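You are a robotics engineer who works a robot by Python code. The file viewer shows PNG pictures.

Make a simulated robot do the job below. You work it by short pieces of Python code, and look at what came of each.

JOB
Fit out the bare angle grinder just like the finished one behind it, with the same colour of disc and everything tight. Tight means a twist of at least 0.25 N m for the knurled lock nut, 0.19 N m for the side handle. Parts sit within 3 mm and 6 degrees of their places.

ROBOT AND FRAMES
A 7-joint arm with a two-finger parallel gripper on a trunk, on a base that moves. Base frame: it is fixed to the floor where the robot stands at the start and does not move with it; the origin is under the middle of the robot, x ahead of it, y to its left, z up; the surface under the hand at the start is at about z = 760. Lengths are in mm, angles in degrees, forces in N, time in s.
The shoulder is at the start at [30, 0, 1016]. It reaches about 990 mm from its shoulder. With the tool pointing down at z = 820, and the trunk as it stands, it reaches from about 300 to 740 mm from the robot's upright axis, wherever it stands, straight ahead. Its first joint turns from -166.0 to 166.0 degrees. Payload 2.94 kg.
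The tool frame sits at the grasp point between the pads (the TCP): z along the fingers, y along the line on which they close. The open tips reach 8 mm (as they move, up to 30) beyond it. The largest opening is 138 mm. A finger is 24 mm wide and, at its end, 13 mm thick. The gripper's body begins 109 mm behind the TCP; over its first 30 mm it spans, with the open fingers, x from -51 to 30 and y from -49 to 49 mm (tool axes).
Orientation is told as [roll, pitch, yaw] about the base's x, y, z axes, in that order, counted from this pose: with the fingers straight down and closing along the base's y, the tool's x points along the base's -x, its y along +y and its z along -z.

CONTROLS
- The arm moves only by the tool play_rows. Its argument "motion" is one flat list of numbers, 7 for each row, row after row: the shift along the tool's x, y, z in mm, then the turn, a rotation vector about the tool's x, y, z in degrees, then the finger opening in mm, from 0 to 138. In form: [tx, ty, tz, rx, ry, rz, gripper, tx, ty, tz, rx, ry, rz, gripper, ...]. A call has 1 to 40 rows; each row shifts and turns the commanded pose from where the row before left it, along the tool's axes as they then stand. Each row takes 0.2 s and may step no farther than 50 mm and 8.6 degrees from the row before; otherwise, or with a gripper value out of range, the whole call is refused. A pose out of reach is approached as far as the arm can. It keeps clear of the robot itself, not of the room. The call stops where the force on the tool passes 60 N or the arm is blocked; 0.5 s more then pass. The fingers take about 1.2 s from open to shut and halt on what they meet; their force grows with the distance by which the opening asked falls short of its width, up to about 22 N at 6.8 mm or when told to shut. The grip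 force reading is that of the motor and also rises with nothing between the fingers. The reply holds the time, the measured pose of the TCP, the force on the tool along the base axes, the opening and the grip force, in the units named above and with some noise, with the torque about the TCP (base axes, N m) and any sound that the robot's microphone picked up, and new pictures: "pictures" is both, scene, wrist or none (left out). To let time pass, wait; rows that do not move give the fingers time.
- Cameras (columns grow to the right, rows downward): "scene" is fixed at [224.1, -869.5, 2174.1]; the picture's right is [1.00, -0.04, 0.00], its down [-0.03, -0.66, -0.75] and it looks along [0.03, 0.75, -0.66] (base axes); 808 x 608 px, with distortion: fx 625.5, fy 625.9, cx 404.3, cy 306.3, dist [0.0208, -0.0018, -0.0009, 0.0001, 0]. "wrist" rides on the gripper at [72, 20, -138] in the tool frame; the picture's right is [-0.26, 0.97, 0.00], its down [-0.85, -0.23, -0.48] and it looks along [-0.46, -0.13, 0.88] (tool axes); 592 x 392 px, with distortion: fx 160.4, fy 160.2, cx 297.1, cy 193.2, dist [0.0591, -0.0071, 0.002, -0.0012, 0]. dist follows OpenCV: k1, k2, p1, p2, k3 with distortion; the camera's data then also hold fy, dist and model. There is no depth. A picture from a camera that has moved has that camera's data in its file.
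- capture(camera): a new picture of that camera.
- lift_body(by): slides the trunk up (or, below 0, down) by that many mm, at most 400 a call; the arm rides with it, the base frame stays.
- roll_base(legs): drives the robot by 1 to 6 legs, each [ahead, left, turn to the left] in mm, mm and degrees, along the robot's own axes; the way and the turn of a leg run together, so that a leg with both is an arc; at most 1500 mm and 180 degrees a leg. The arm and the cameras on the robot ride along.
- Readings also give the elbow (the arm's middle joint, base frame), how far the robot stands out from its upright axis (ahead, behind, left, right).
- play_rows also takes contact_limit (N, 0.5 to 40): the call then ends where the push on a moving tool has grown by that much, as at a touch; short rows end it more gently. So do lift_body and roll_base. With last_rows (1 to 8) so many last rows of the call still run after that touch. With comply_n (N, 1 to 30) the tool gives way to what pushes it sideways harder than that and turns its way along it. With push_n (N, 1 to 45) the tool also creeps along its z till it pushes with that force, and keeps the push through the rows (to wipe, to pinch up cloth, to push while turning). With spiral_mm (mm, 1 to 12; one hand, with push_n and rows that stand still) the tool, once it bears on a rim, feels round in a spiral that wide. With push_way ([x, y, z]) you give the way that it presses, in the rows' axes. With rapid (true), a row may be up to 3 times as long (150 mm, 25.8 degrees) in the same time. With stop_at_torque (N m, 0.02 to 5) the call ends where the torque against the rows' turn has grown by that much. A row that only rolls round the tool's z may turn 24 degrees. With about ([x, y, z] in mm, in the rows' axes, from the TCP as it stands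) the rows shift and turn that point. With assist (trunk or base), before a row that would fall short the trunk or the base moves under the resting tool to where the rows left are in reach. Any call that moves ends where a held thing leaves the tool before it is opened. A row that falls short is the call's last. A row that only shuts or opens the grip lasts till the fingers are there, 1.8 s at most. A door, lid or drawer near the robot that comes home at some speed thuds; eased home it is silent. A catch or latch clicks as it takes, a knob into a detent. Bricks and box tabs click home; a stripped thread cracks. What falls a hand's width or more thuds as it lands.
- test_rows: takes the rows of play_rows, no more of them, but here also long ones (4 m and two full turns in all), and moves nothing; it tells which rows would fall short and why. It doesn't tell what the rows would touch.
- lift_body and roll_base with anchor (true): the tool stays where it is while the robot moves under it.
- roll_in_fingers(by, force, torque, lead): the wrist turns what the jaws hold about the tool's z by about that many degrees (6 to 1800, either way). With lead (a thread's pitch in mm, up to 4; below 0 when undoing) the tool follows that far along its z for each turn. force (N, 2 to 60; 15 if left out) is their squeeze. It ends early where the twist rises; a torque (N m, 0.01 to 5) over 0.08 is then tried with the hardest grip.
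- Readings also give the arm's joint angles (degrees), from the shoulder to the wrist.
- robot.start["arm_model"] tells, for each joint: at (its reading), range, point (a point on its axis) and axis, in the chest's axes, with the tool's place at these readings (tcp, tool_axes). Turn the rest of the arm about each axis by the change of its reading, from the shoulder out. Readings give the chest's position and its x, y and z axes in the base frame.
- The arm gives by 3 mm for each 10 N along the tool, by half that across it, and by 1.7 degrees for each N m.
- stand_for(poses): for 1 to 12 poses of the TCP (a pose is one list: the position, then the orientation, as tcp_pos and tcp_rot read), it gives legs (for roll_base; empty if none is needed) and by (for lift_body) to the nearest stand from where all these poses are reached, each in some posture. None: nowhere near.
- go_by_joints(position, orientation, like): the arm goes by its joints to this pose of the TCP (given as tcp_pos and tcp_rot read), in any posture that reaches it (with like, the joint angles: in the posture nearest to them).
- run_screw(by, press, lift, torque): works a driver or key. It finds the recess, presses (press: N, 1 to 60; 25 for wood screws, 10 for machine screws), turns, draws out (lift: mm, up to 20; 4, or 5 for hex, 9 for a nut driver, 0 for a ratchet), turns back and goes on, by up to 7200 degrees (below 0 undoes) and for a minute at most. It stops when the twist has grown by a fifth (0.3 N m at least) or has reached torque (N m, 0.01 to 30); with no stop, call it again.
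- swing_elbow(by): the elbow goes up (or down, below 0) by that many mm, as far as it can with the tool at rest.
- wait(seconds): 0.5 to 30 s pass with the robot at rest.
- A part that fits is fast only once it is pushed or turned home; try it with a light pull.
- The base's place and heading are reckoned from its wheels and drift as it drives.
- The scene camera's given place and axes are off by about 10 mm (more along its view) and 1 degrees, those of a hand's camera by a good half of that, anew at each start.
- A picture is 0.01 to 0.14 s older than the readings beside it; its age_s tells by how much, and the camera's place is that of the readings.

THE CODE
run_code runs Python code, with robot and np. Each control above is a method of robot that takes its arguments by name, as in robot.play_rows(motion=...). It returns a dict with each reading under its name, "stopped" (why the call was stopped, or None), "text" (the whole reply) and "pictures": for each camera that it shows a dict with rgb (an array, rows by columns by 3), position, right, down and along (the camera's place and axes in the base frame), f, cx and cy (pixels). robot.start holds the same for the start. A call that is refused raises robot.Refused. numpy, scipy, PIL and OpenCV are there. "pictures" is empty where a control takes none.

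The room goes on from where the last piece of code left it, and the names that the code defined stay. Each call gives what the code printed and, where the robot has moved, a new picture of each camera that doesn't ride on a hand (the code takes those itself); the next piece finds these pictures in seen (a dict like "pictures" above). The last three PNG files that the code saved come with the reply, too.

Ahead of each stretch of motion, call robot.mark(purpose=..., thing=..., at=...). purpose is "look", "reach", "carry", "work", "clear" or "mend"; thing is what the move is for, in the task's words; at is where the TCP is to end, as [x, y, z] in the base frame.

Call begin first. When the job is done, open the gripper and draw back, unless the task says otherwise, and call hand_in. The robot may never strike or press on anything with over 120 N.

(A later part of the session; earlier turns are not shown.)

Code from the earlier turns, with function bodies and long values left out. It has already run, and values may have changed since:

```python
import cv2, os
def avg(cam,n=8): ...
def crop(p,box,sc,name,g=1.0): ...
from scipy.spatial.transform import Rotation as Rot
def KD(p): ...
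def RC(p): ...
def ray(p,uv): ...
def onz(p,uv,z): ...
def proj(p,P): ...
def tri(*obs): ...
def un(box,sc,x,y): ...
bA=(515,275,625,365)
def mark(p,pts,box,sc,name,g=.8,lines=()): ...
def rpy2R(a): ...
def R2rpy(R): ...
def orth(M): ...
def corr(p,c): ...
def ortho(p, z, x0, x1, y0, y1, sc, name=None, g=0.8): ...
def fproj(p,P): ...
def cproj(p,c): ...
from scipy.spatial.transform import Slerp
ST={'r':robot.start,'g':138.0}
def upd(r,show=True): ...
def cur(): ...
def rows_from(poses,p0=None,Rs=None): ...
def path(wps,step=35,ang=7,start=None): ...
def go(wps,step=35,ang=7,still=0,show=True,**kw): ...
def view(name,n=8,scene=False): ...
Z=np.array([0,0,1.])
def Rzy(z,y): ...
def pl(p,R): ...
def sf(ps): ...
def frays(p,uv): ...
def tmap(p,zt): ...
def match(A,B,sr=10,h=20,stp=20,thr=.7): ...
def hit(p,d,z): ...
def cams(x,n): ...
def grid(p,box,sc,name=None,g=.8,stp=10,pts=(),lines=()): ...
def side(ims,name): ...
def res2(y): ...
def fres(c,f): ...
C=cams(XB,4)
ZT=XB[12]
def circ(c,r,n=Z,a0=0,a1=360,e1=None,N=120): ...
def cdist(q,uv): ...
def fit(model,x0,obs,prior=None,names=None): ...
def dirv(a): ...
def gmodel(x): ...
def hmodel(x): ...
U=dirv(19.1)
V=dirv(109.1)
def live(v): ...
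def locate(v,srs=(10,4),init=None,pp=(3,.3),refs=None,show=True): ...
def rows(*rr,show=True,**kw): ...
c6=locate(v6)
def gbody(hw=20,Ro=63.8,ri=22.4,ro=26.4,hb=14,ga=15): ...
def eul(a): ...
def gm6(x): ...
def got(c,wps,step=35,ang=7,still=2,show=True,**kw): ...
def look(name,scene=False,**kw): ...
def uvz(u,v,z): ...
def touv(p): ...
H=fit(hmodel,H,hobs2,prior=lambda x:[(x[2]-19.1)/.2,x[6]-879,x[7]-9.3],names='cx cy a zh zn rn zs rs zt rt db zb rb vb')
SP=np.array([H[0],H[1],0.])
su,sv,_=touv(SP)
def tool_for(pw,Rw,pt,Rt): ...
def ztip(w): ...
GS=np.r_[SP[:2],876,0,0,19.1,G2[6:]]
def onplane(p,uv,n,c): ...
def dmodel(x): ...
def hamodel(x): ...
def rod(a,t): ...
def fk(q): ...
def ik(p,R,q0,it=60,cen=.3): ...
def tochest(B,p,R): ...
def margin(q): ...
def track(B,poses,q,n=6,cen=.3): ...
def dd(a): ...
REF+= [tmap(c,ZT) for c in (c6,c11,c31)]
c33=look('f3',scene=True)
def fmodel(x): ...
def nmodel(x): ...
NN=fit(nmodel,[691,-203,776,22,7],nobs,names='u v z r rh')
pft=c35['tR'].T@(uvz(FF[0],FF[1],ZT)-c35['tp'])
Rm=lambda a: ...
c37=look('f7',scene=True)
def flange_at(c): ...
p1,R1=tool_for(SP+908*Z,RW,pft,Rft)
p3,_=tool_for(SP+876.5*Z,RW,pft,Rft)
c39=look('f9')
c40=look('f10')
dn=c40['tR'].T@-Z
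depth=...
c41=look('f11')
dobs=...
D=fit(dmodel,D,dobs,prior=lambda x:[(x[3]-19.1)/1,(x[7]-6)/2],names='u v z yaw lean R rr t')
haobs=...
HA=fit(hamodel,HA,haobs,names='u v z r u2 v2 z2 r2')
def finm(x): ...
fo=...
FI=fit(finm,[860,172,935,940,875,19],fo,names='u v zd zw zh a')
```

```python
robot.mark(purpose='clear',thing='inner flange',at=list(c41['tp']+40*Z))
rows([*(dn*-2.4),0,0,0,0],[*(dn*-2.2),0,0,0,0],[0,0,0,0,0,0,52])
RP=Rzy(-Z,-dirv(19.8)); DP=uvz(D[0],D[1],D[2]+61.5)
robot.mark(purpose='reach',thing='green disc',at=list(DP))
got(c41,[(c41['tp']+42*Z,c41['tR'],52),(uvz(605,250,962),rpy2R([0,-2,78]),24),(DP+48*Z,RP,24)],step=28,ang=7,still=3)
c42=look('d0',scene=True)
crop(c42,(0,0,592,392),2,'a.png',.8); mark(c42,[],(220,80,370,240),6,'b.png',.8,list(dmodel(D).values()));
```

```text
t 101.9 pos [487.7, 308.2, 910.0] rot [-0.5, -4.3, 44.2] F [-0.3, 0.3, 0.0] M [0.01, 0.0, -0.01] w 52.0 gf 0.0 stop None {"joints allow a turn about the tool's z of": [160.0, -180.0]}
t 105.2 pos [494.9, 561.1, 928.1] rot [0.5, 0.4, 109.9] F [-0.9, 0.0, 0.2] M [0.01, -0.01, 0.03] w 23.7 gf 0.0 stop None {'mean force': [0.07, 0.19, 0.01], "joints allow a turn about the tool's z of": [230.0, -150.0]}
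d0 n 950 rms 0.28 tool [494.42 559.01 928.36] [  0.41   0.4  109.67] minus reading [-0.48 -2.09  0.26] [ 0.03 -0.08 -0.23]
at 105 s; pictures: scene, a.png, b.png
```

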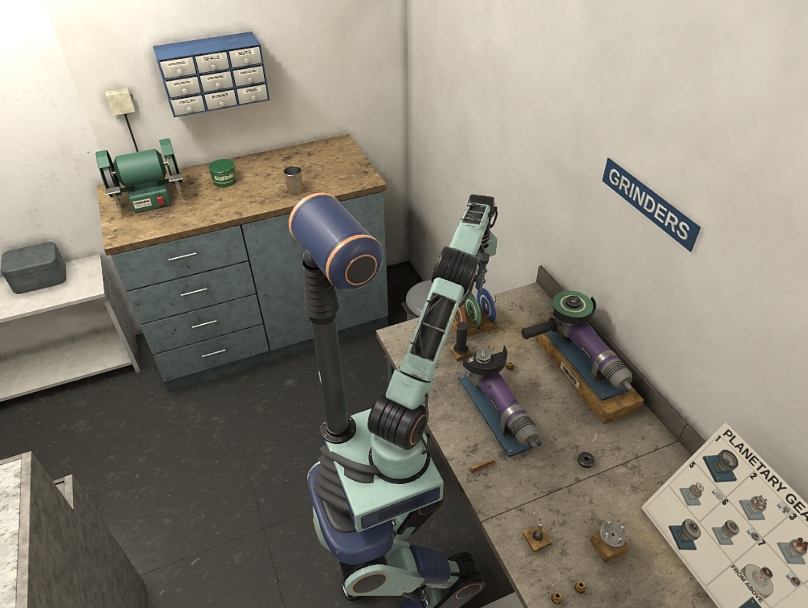

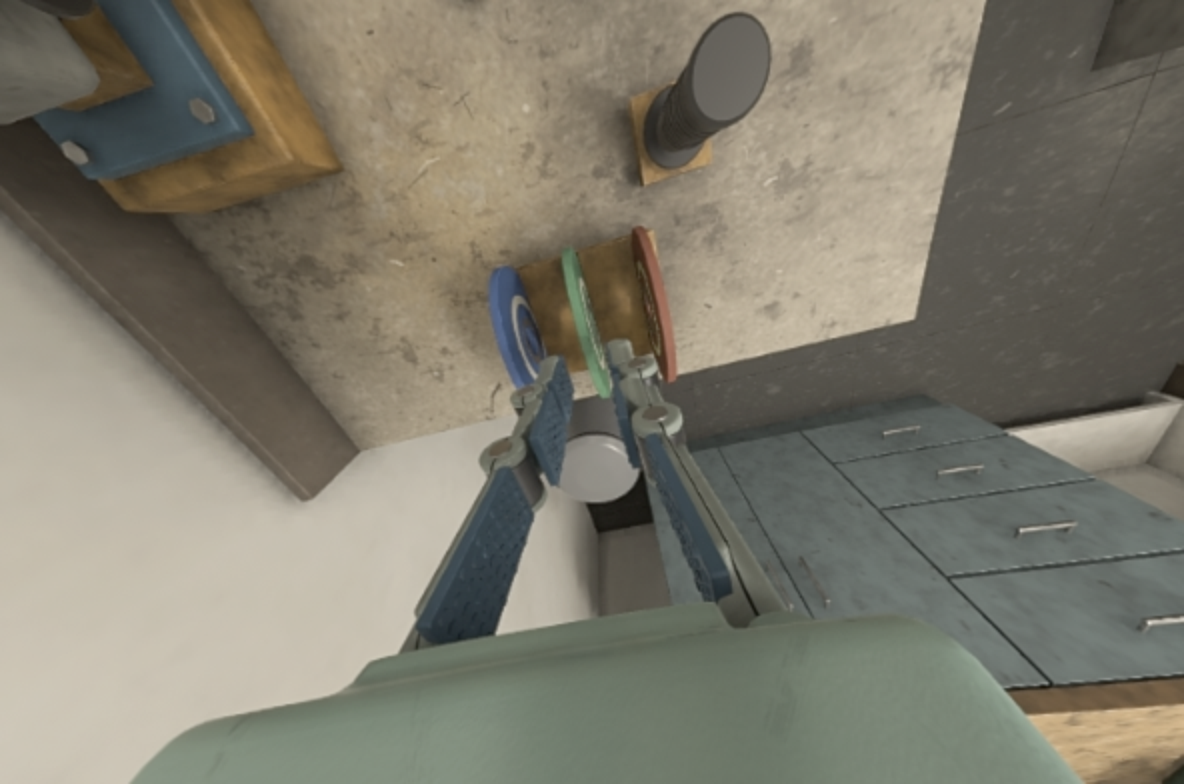

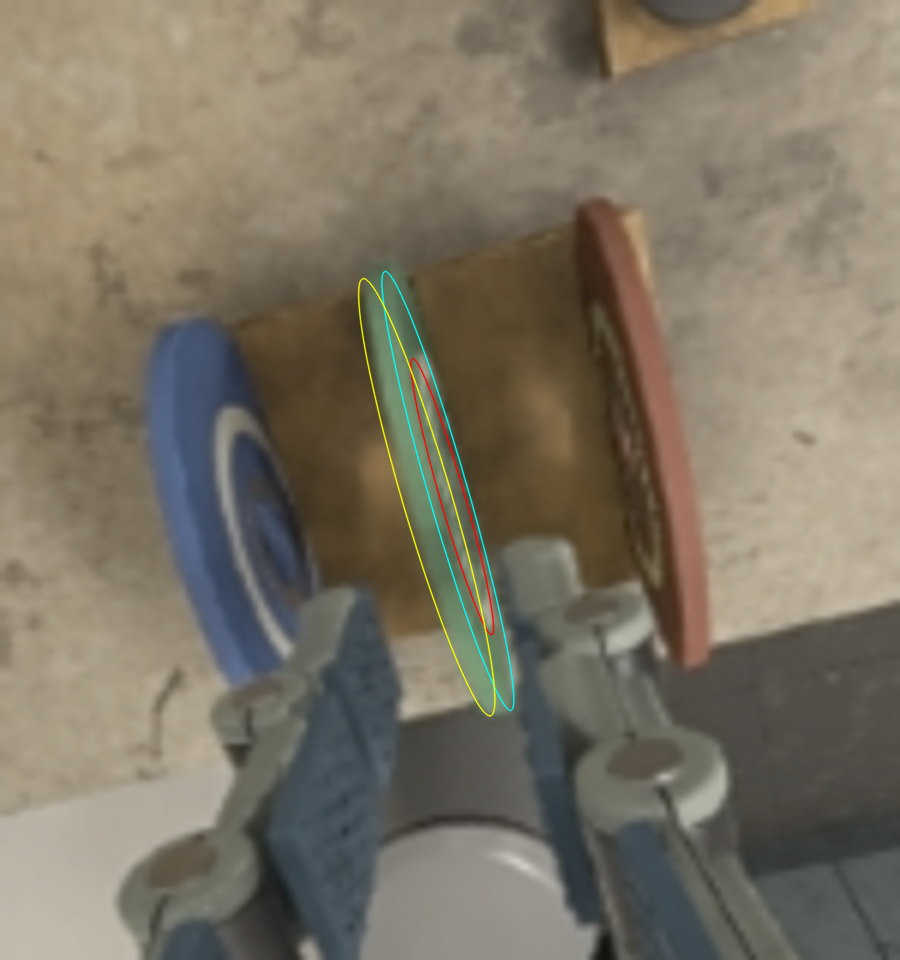

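```python
dobs.append((c42,(220,80),6,dict(b=[(360,300),(385,440),(420,565),(465,682),(490,716),(368,275)],f=[(390,268),(513,708),(515,680),(418,310)])))
D=fit(dmodel,D,dobs,prior=lambda x:[(x[3]-19.1)/1,(x[7]-6)/1,(x[5]-57.5)/.7],names='u v z yaw lean R rr t')
haobs.append((c42,(0,0),2,dict(t=[(741,13),(771,57),(722,122),(690,80),(705,35),(755,103)])))
HA=fit(hamodel,HA,haobs,names='u v z r u2 v2 z2 r2')
nD=dirv(D[3])*np.cos(np.radians(D[4]))+Z*np.sin(np.radians(D[4])); upD=Z-nD*nD[2]; upD/=np.linalg.norm(upD)
RP=Rzy(-Z,-dirv(19.4)); DP=uvz(*D[:3])+44*upD+17.5*Z
REF.append(tmap(c37,ZT)); REF.append(tmap(c42,ZT))
got(c42,[(DP+20*Z,RP,20),(DP,RP,20)],step=12,still=3)
c43=look('d1'); print(DP, c43['tR'].T@(DP-c43['tp']))
mark(c43,[],(230,90,360,240),7,'b.png',.8,list(dmodel(D).values()));
```

```text
u=651.3±0.3 v=366.6±0.4 z=821.2±0.5 yaw=20.6±0.3 lean=-0.6±0.5 R=56.9±0.4 rr=36.4±0.3 t=5.5±0.5 rms px 0.42
u=561.3±0.2 v=260.4±0.2 z=882.6±0.2 r=16.4±0.1 u2=562.5±1.2 v2=261.3±1.5 z2=786.7±2.1 r2=21.4±0.3 rms px 0.46
t 106.9 pos [496.6, 562.8, 881.7] rot [0.2, -0.2, 109.9] F [-0.8, 0.0, 0.3] M [0.0, 0.01, 0.01] w 19.4 gf 0.1 stop None {'mean force': [0.0, -0.19, -0.15], "joints allow a turn about the tool's z of": [230.0, -150.0]}
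d1 n 1150 rms 0.25 tool [496.17 559.42 881.48] [  0.21  -0.1  109.66] minus reading [-0.43 -3.38 -0.22] [-0.09 -0.02 -0.24]
[495.97 559.71 882.71] [-0.34  0.09 -1.23]
at 107 s; pictures: scene, b.png
```

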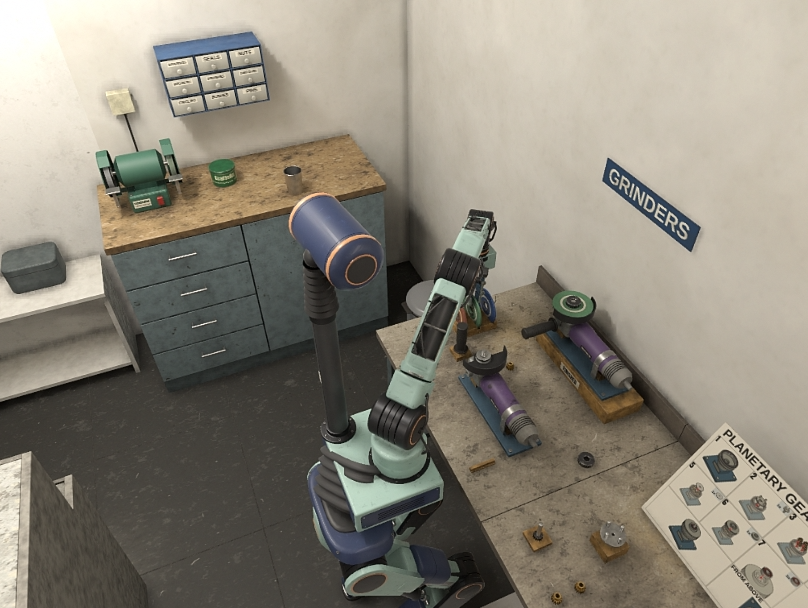

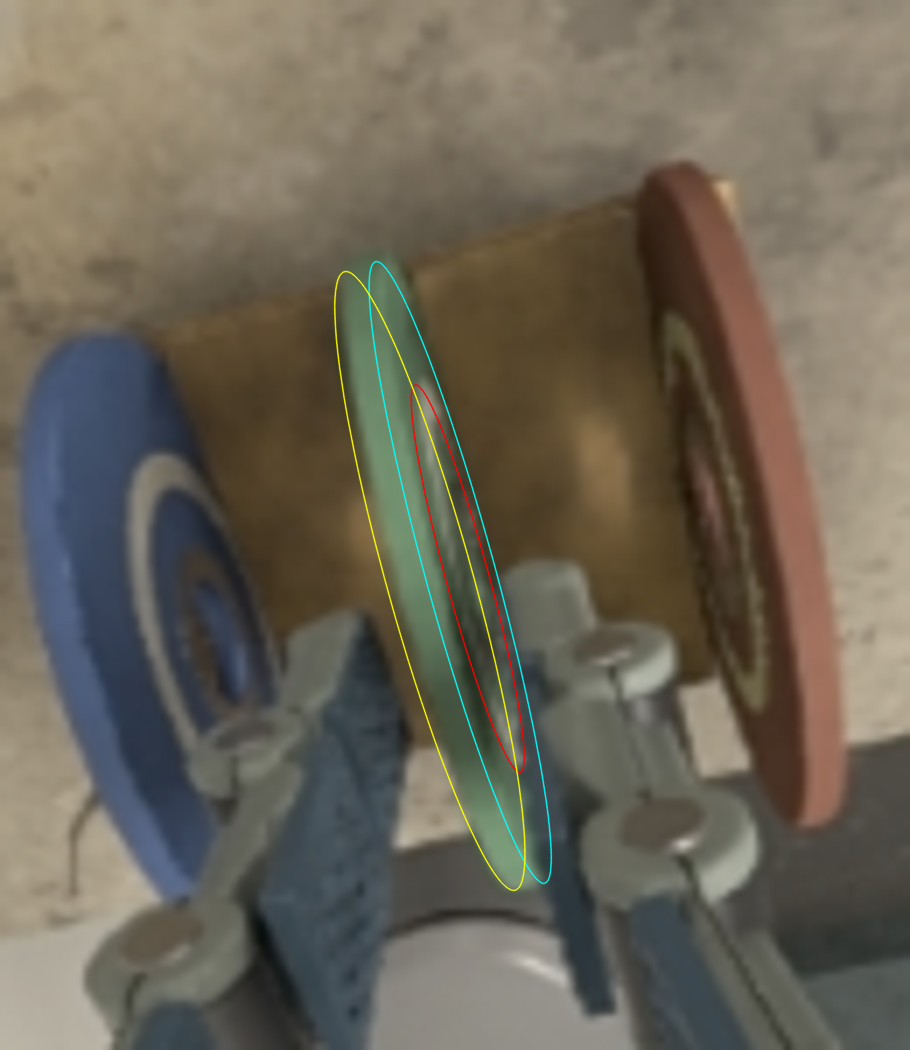

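```python
rows([-.3,.2,-1.3,0,0,0,14],[0,0,0,0,0,0,14],[0,0,0,0,0,0,0],*[[0,0,0,0,0,0,0]]*3)
c44=look('d2')
pdt=c44['tR'].T@(uvz(*D[:3])-c44['tp']); print('disc centre in tool',pdt)
from scipy.spatial import cKDTree
def cyl(c,ax,r,l0,l1,fill=False):
    ax=np.array(ax,float); rr=np.arange(r,0,-5) if fill else [r]
    return np.vstack([circ(c+ax*l,q,ax,N=max(8,int(q*1.3))) for l in np.linspace(l0,l1,max(2,int(abs(l1-l0)/5))) for q in rr])
def box(a,b,s=6):
    return np.array(np.meshgrid(*[np.linspace(i,j,max(2,int(abs(j-i)/s)+1)) for i,j in zip(a,b)])).reshape(3,-1).T
OBS=dict(red=cyl(uvz(602,366.5,821),U,57.5,-3,3,True),blue=cyl(uvz(702,366.5,821),U,57.5,-3,3,True),rack=box((585,312,762),(720,422,792))@np.array([U,V,Z]),
 handle=cyl(uvz(561.3,260.4,0),Z,17,780,883,True),guard=np.vstack([circ(SP+z*Z,62.5,Z,199,379) for z in(874,880,886,892,898)]),spindle=cyl(SP,Z,6,880,905),
 head=box((su-33,sv-40,800),(su+33,sv+38,863))@np.array([U,V,Z]),body=cyl(uvz(su,sv,833),-V,34,40,290),
 fin=np.vstack([cyl(uvz(856,160,884),-U,21,40,148),cyl(uvz(856,160,0),Z,65,925,962,True),cyl(uvz(856,160,884),-V,34,-40,290)]))
TREE={k:cKDTree(v) for k,v in OBS.items()}
def handpts(w):
    zt=ztip(max(w,6)); h=w/2; P=[]
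    for s in(1,-1):
        P+=[box((-12,s*h,zt-30),(12,s*(h+15),zt)),box((-14,s*h,zt-90),(14,s*(h+26),zt-30)),box((-14,s*5,-109),(14,s*max(h+26,45),zt-90))]
    P+=[box((-30,-49,-190),(30,49,-109),10),box((-51,-25,-180),(-30,25,-120),10),box((30,-5,-175),(100,48,-125),10),cyl(np.zeros(3),Z,48,-235,-190),cyl(np.zeros(3),Z,68,-312,-235)]
    return np.vstack(P)
def clearance(ps,w,held=None,skip=()):
    out={}
    for nm,pts in (('hand',handpts(w)),('held',held)):
        if pts is None: continue
        for k,t in TREE.items():
            if k in skip: continue
            d=[t.query(pts@R.T+p)[0].min() for p,R,_ in ps]; 
            if min(d)<40: out[nm+'-'+k]=(round(float(min(d))),int(np.argmin(d)))
        zz=[]
        for p,R,_ in ps:
            W=pts@R.T+p; m=(W@U>355)&(W@V<465); zz.append(W[m,2].min()-ZT if m.any() else 999)
        out[nm+'-bench']=round(float(min(zz)))
    return out
def objpath(c,pt,wps,step,ang):
    ps=path(wps,step,ang,start=(c['tp']+c['tR']@pt,c['tR'])); return [(p-R@pt,R,g) for p,R,g in ps]
def play(c,ps,still=3,**kw):
    ps=list(ps)+[ps[-1]]*still
    r=robot.play_rows(motion=rows_from(ps,c['tp'],c['tR']),**kw); ST['g']=ps[-1][2]; return upd(r)
pdt[1]=0
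RL=Rzy(dd(45),-Z); sl=Slerp([0,1],Rot.from_matrix([c44['tR'],RL])); Rs=lambda t:sl(t).as_matrix()
d0=uvz(*D[:3])
WP=[(d0+45*Z,Rs(0),0),(uvz(650,325,925),Rs(.05),0),(uvz(622,235,962),Rs(.5),0),(SP+930*Z,RL,0)]
ps=objpath(c44,pdt,WP,20,4.5); dpts=cyl(pdt,[0,1,0],57.5,-3,3,True)
print(len(ps),clearance(ps[3:],6,dpts))
ps2=ps+[(SP+888*Z-RL@pdt,RL,0)]
print(robot.test_rows(motion=rows_from(ps2,c44['tp'],c44['tR']))['text']); print(clearance(ps2[-1:],14))
mark(c44,[],(230,90,360,240),7,'b.png',.8,list(dmodel(D).values()));
```

```text
t 108.5 pos [497.0, 561.9, 884.1] rot [-0.2, 0.1, 109.9] F [-0.4, 0.5, -0.3] M [0.02, -0.06, -0.03] w 5.9 gf 21.5 stop None {'mean force': [0.06, -0.28, 0.07], "joints allow a turn about the tool's z of": [230.0, -150.0]}
d2 n 1165 rms 0.24 tool [496.23 559.23 883.3 ] [ -0.27   0.14 109.67] minus reading [-0.77 -2.67 -0.8 ] [-0.01 -0.08 -0.23]
disc centre in tool [-0.67  0.84 62.08]
28 {'hand-guard': (34, 24), 'hand-spindle': (27, 24), 'hand-head': (40, 24), 'hand-bench': 100, 'held-rack': (40, 0), 'held-guard': (29, 24), 'held-spindle': (22, 24), 'held-bench': 69}
every row is in reach
{'hand-guard': (31, 0), 'hand-spindle': (26, 0), 'hand-head': (3, 0), 'hand-bench': 58}
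at 109 s; pictures: scene, b.png
```

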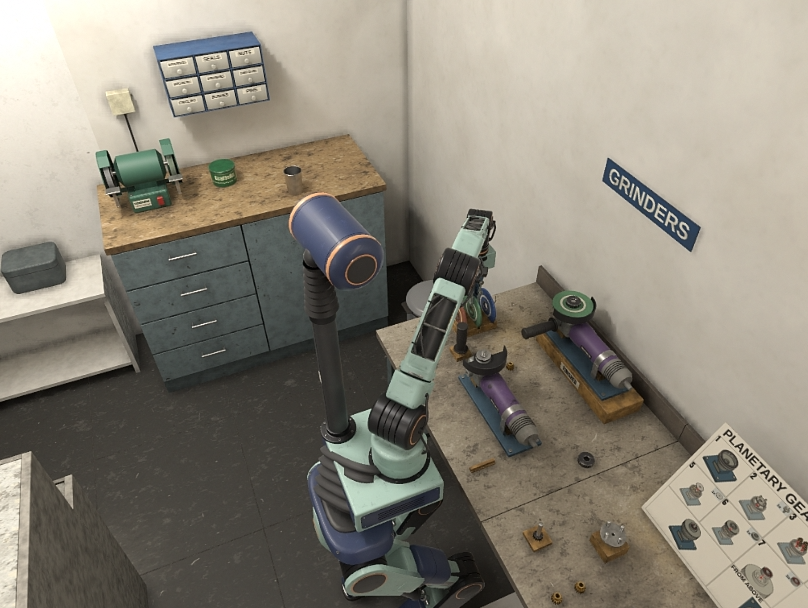

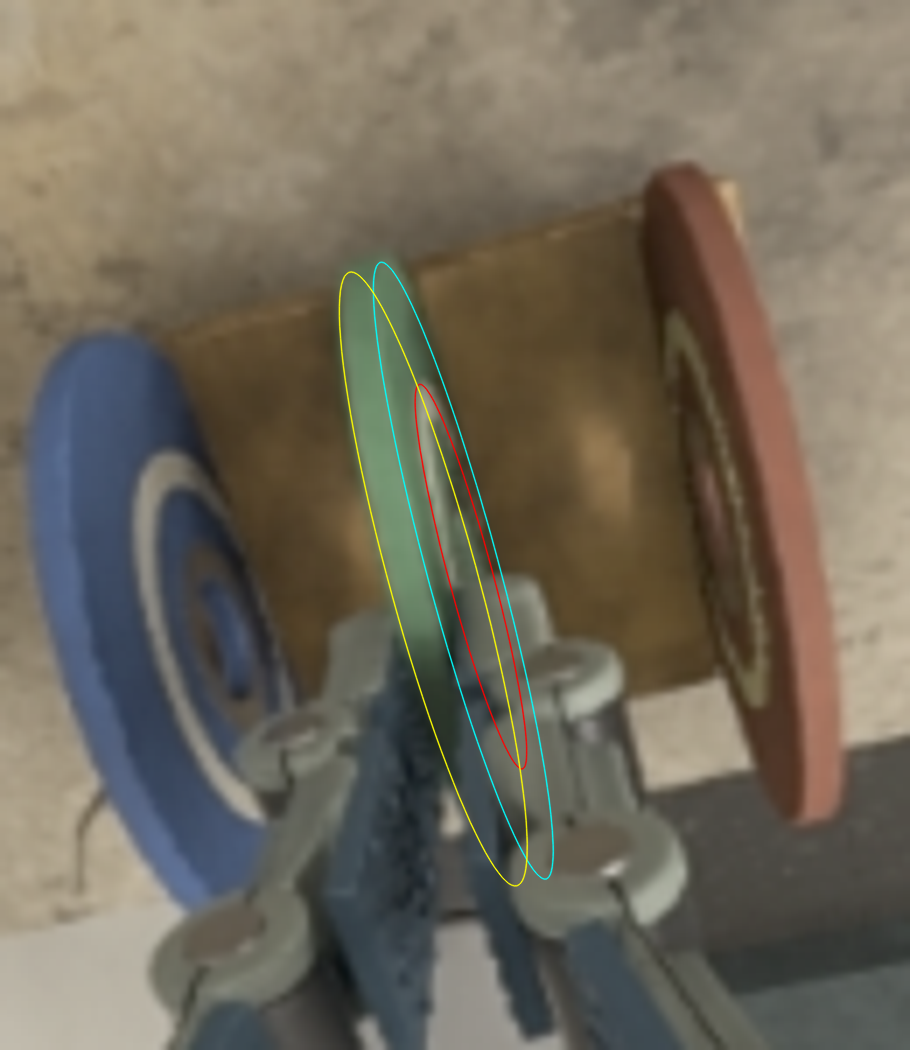

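```python
pdt=np.array([-.2,0,62.2])
robot.mark(purpose='carry',thing='green disc',at=list(SP+888.5*Z-RL@pdt))
ps=objpath(c44,pdt,WP,16,3.8); print(len(ps))
r=play(c44,ps,still=4); print(r['joint angles'])
c45=look('d3',scene=True)
def disc_at(c):
    p=c['tp']+c['tR']@pdt; n=-c['tR'][:,1]; return [circ(p+3*n,57.5,n),circ(p-3*n,57.5,n),circ(p+3*n,36.4,n),circ(p-3*n,11.1,n)]
print('disc centre',touv(c45['tp']+c45['tR']@pdt-SP))
crop(c45,(0,0,592,392),2,'a.png',.8); mark(c45,[],(250,90,400,240),7,'b.png',.8,disc_at(c45)+[hmodel(H)['top'],circ(SP+885.3*Z,20.8),gm6(GS)['wo']]); mark(c45['S'],[],(450,320,520,385),14,'c.png',.8,disc_at(c45)[:3]);
```

```text
33
t 116.0 pos [433.0, 337.9, 930.5] rot [-89.9, 0.3, 64.0] F [0.3, -0.2, -2.1] M [0.04, 0.08, -0.03] w 5.9 gf 21.5 stop None {'mean force': [-0.03, -0.19, -1.66], "joints allow a turn about the tool's z of": [110.0, -250.0]}
[-77.2, 46.4, -0.3, 110.3, -59.5, 101.9, 69.7]
d3 n 165 rms 0.23 tool [433.74 335.49 932.95] [-89.64   0.48  63.89] minus reading [ 0.74 -2.41  2.45] [-0.05  0.31 -0.11]
disc centre [  1.3    0.36 932.56]
at 116 s; pictures: scene, a.png, b.png, c.png
```

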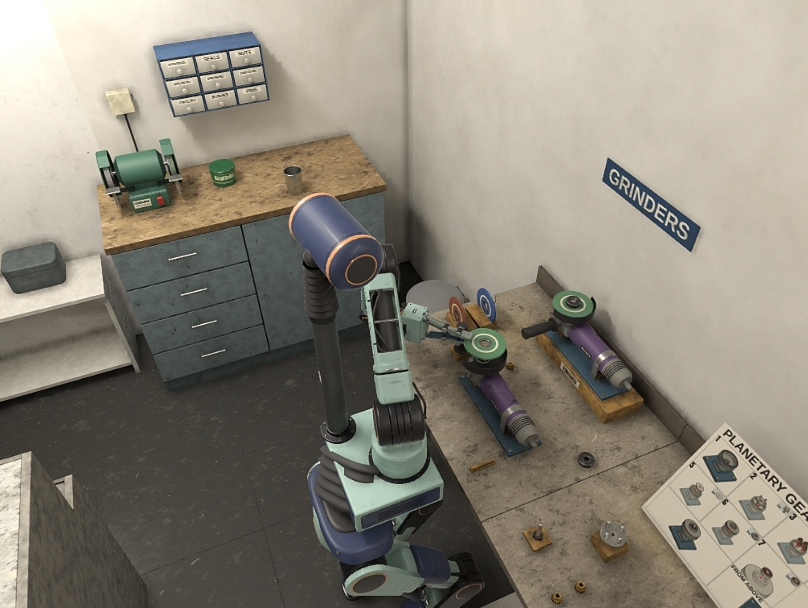

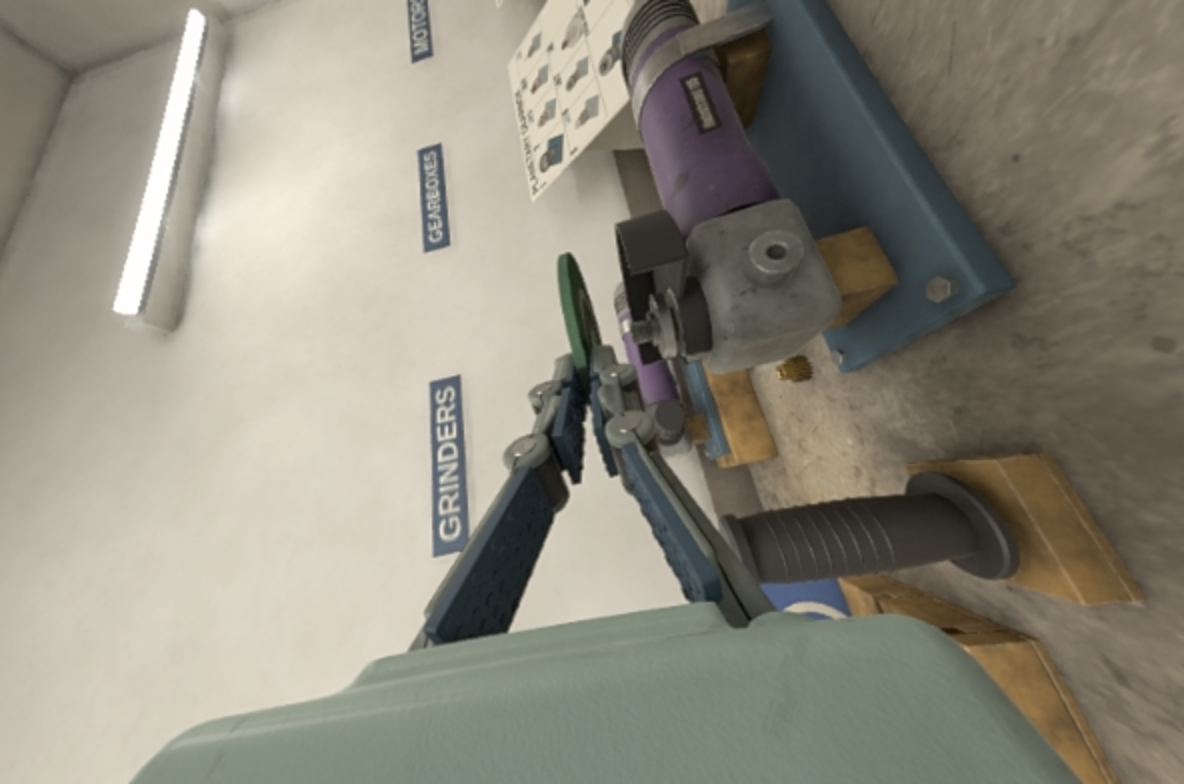

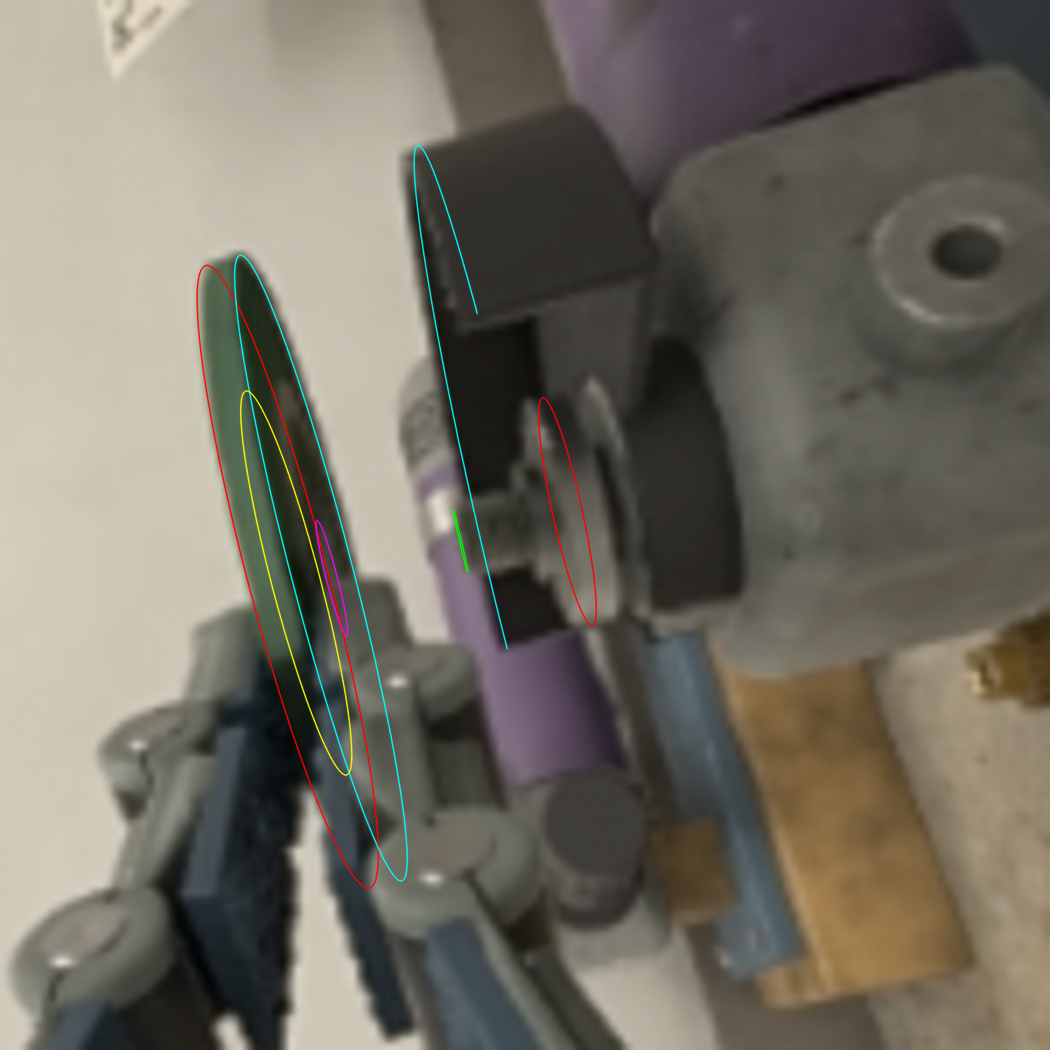

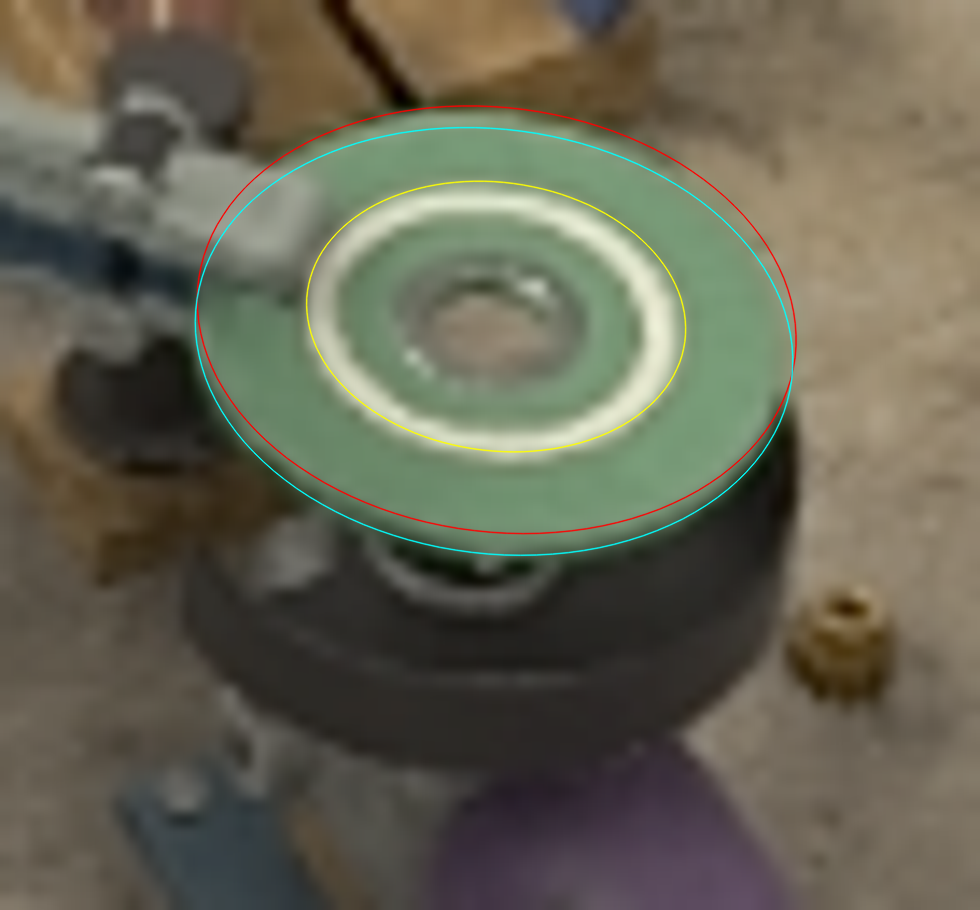

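```python
tgt=lambda z,off=(0,0):SP+np.array([off[0],off[1],z])-RL@pdt
got(c45,[(tgt(918,(.5,.3)),RL,0),(tgt(899,(.5,.3)),RL,0)],step=4,still=0,contact_limit=5)
upd(robot.wait(seconds=.5))
c46=look('d4',scene=True); print('disc centre',c46['tp']+c46['tR']@pdt-SP)
def ringfit(S,z,c0):
    # centre of the white label ring in the scene picture, on the plane z
    def f(x):
        q=fproj(S,circ([x[0],x[1],z],33,N=240)).astype(np.float32)
        b=cv2.remap(S['rgb'][...,0].astype(np.float32),q[None,:,0],q[None,:,1],cv2.INTER_LANCZOS4)[0]
        a=np.linspace(0,360,240); m=~(((a>125)&(a<185))|((a>305)|(a<5)))
        return b[m].mean()
    g=np.arange(-4,4.01,.2); M=np.array([[f([c0[0]+i,c0[1]+j]) for j in g] for i in g]); M=cv2.GaussianBlur(M,(0,0),2); i,j=np.unravel_index(M.argmax(),M.shape)
    return np.array([c0[0]+g[i],c0[1]+g[j],z])-SP
print(ringfit(c45['S'],935,SP),ringfit(c46['S'],(c46['tp']+c46['tR']@pdt)[2]+2.5,SP))
mark(c46,[],(250,90,400,240),7,'b.png',.7,disc_at(c46)+[hmodel(H)['top'],circ(SP+885.3*Z,20.8),gm6(GS)['wo'],hmodel(H)['bo']]); mark(c46['S'],[],(450,330,520,395),14,'c.png',.6,disc_at(c46)[:3]+[gm6(GS)['wo'],gm6(GS)['wb']]);
```

```text
t 118.3 pos [431.6, 338.0, 894.8] rot [-90.2, -0.5, 64.6] F [0.3, 0.0, -1.6] M [0.0, 0.08, 0.0] w 5.9 gf 21.9 stop None {"joints allow a turn about the tool's z of": [110.0, -250.0]}
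t 118.8 pos [431.6, 338.0, 894.9] rot [-90.2, -0.5, 64.6] F [0.2, -0.5, -1.4] M [0.08, 0.06, -0.01] w 5.9 gf 21.8 stop None {'mean force': [0.03, -0.17, -1.33]}
d4 n 130 rms 0.36 tool [432.48 335.13 898.78] [-90.09  -0.41  64.34] minus reading [ 0.88 -2.87  3.88] [-0.03  0.14 -0.25]
disc centre [  0.07   0.86 898.88]
[  0.   -0.4 935. ] [ -0.6   -0.2  901.38]
at 119 s; pictures: scene, b.png, c.png
```

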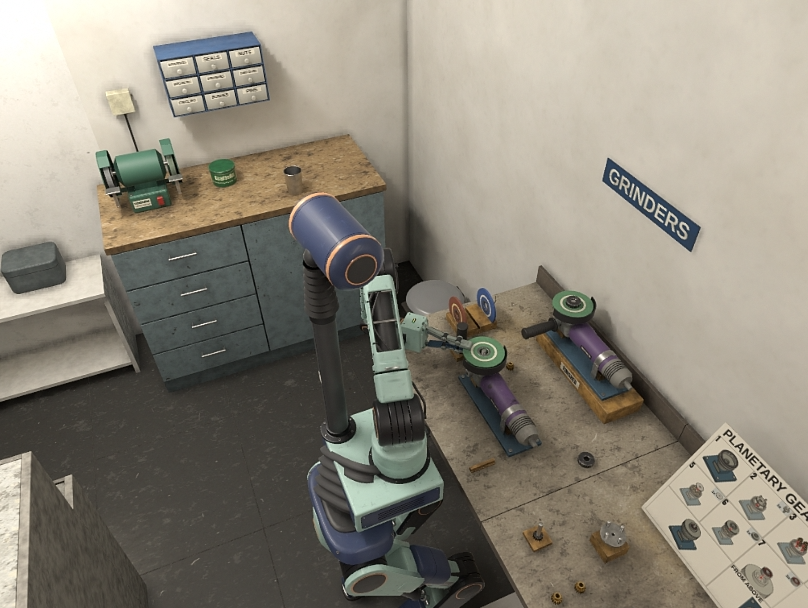

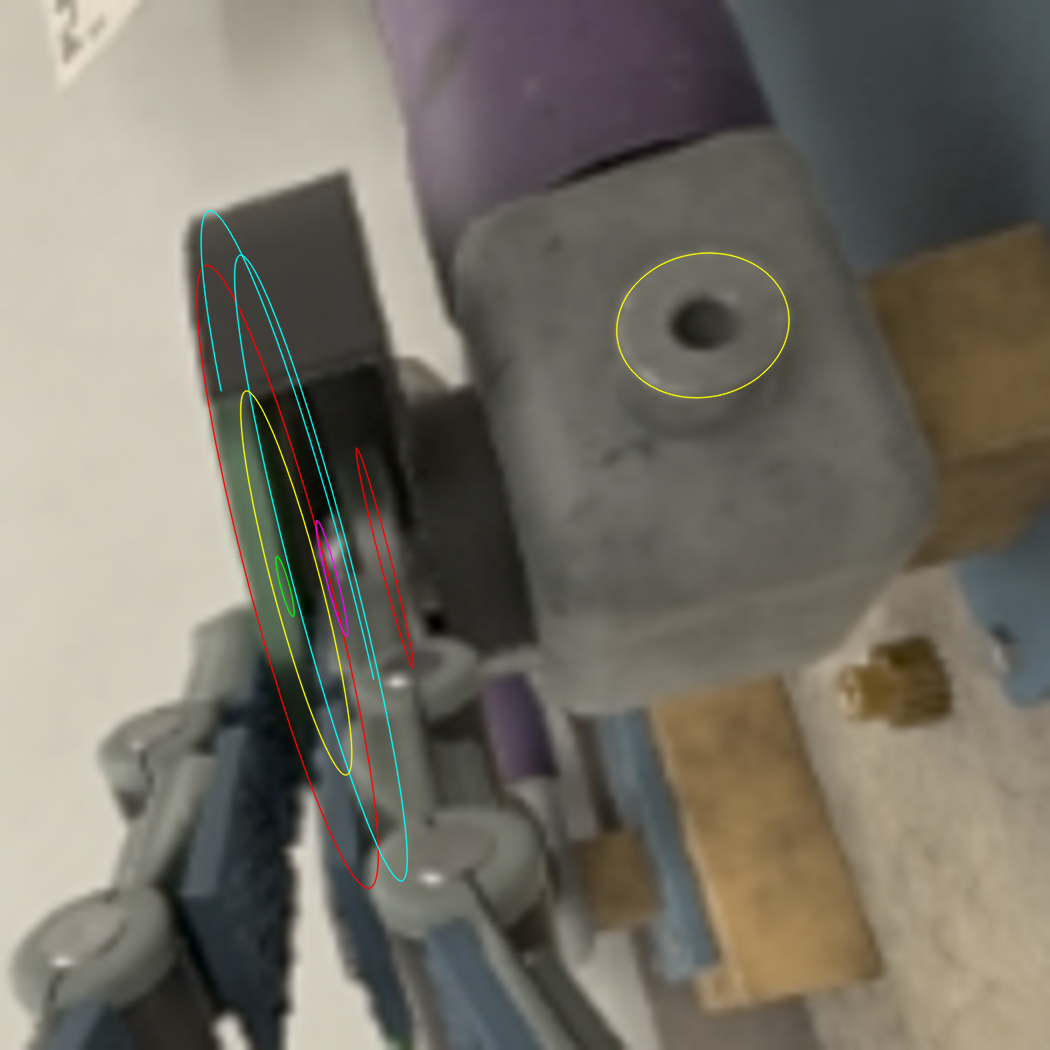

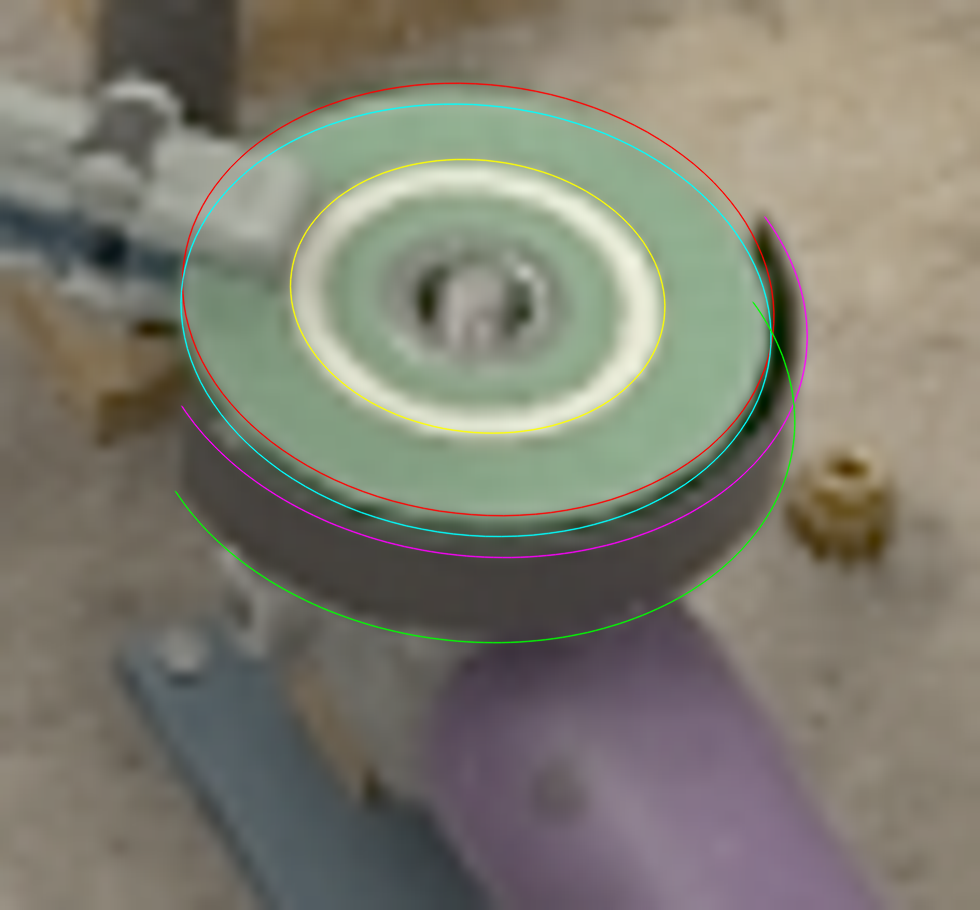

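```python
got(c46,[(tgt(886.5,(.1,.5)),RL,0)],step=1.2,still=0,contact_limit=4.5)
upd(robot.wait(seconds=.5))
c47=look('d5',scene=True); print('disc centre',c47['tp']+c47['tR']@pdt-SP)
print(ringfit(c47['S'],(c47['tp']+c47['tR']@pdt)[2]+2.5,SP))
side([mark(c47,[],(265,100,355,220),7,None,.55,disc_at(c47)[:2]+[circ(SP+885.3*Z,20.8),gm6(GS)['wo'],hmodel(H)['bo']]),mark(c47,[],(265,100,355,220),7,None,.55)],'b.png'); mark(c47['S'],[],(450,330,520,395),14,'c.png',.6);
```

```text
t 121.3 pos [432.3, 337.1, 889.1] rot [-90.5, -0.1, 64.4] F [0.5, 0.6, -0.1] M [-0.01, 0.0, 0.02] w 5.9 gf 21.0 stop stopped in row 10: the force on the tool changed by as much as was asked; the commanded pose now lies on the row's line, as far along as the tool got {"joints allow a turn about the tool's z of": [110.0, -250.0], 'stopped in row 10': "the force on the tool changed by as much as was asked; the commanded pose now lies on the row's line, as far along as the tool got"}
t 121.8 pos [432.4, 337.1, 889.2] rot [-90.5, -0.1, 64.4] F [0.9, 0.3, -0.1] M [0.03, 0.01, 0.05] w 5.9 gf 22.0 stop None {'mean force': [0.31, 0.15, 0.68]}
d5 n 106 rms 0.32 tool [433.31 335.73 890.61] [-90.57   0.14  64.1 ] minus reading [ 0.91 -1.37  1.41] [-0.24  0.04 -0.3 ]
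disc centre [  0.77   1.22 891.23]
[ -0.4    0.6  893.73]
at 122 s; pictures: scene, b.png, c.png
```

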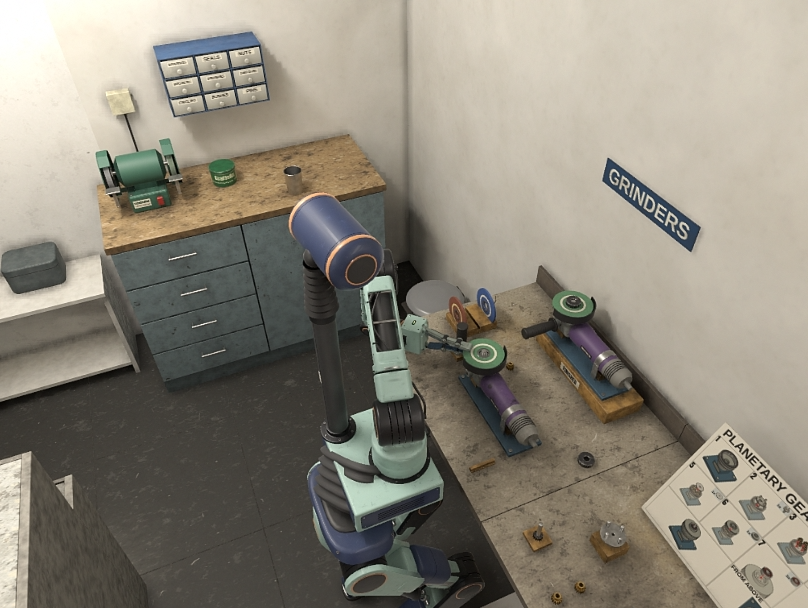

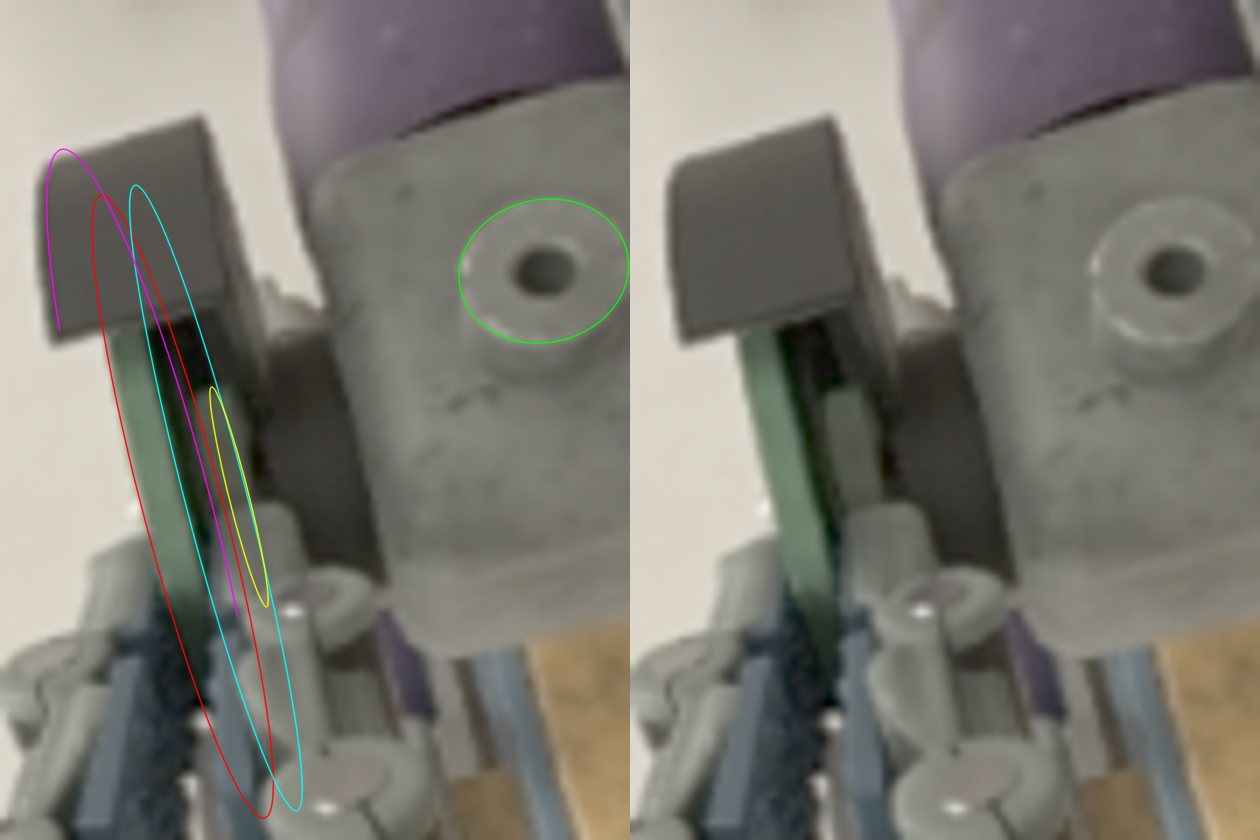

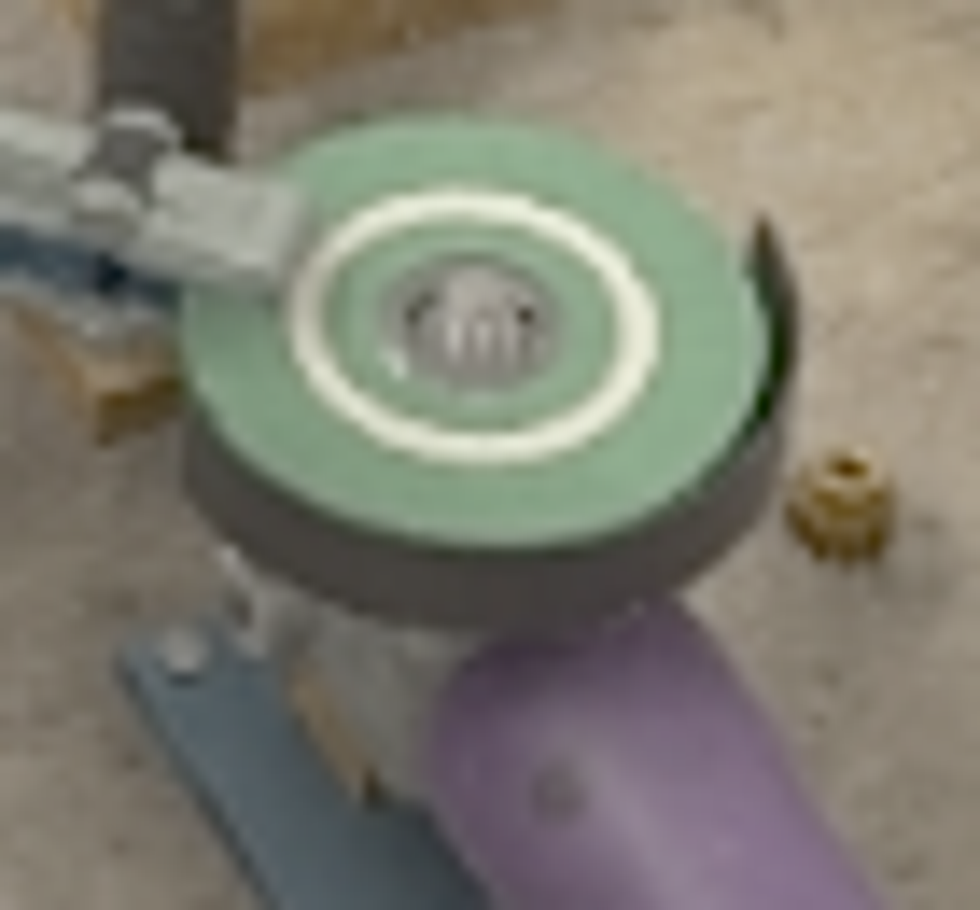

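```python
OBS['disc']=cyl(SP,Z,57.5,887,893,True); TREE['disc']=cKDTree(OBS['disc'])
RN=rpy2R([0,0,55]); NP=uvz(NN[0],NN[1],ZT+2.2+ztip(42))
p=c47['tp']; R=c47['tR']; sl=Slerp([0,1],Rot.from_matrix([R,RN])); Rs=lambda t:sl(t).as_matrix()
ST['g']=15
ps=path([(p-42*R[:,2],R,15),(p-58*R[:,2]+60*Z,Rs(.15),15),(uvz(560,60,985),Rs(.6),56),(uvz(660,-150,935),Rs(.95),56),(NP+55*Z,RN,56)],26,6,start=(p,R))
print(len(ps),clearance(ps[2:],30)); tr=robot.test_rows(motion=rows_from(ps,p,R))['text']; print(tr)
if tr.startswith('every'):
    robot.mark(purpose='clear',thing='green disc',at=list(p-45*R[:,2]))
    rows([0,0,0,0,0,0,15])
    robot.mark(purpose='reach',thing='knurled lock nut',at=list(NP))
    r=play(c47,ps); print(r['joint angles'])
    c48=look('n0',scene=True)
    mark(c48,[],(230,110,370,240),7,'b.png',.8,list(nmodel(NN).values()))
    side([mark(c48['S'],[],(450,325,520,395),9,None,.6),mark(c48['S'],[],(538,275,608,345),9,None,.6)],'c.png')
    print(ringfit(c48['S'],893,SP))
```

```text
26 {'hand-spindle': (40, 7), 'hand-head': (36, 0), 'hand-disc': (26, 0), 'hand-bench': 56}
would fall short: row 11 (row 11: the arm would meet the robot's body; short by 9.0 mm and 2.0 degrees; another posture of the arm reaches the last pose; with assist the robot looks for a place from which the rows are in reach)
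at 122 s; pictures: scene
```

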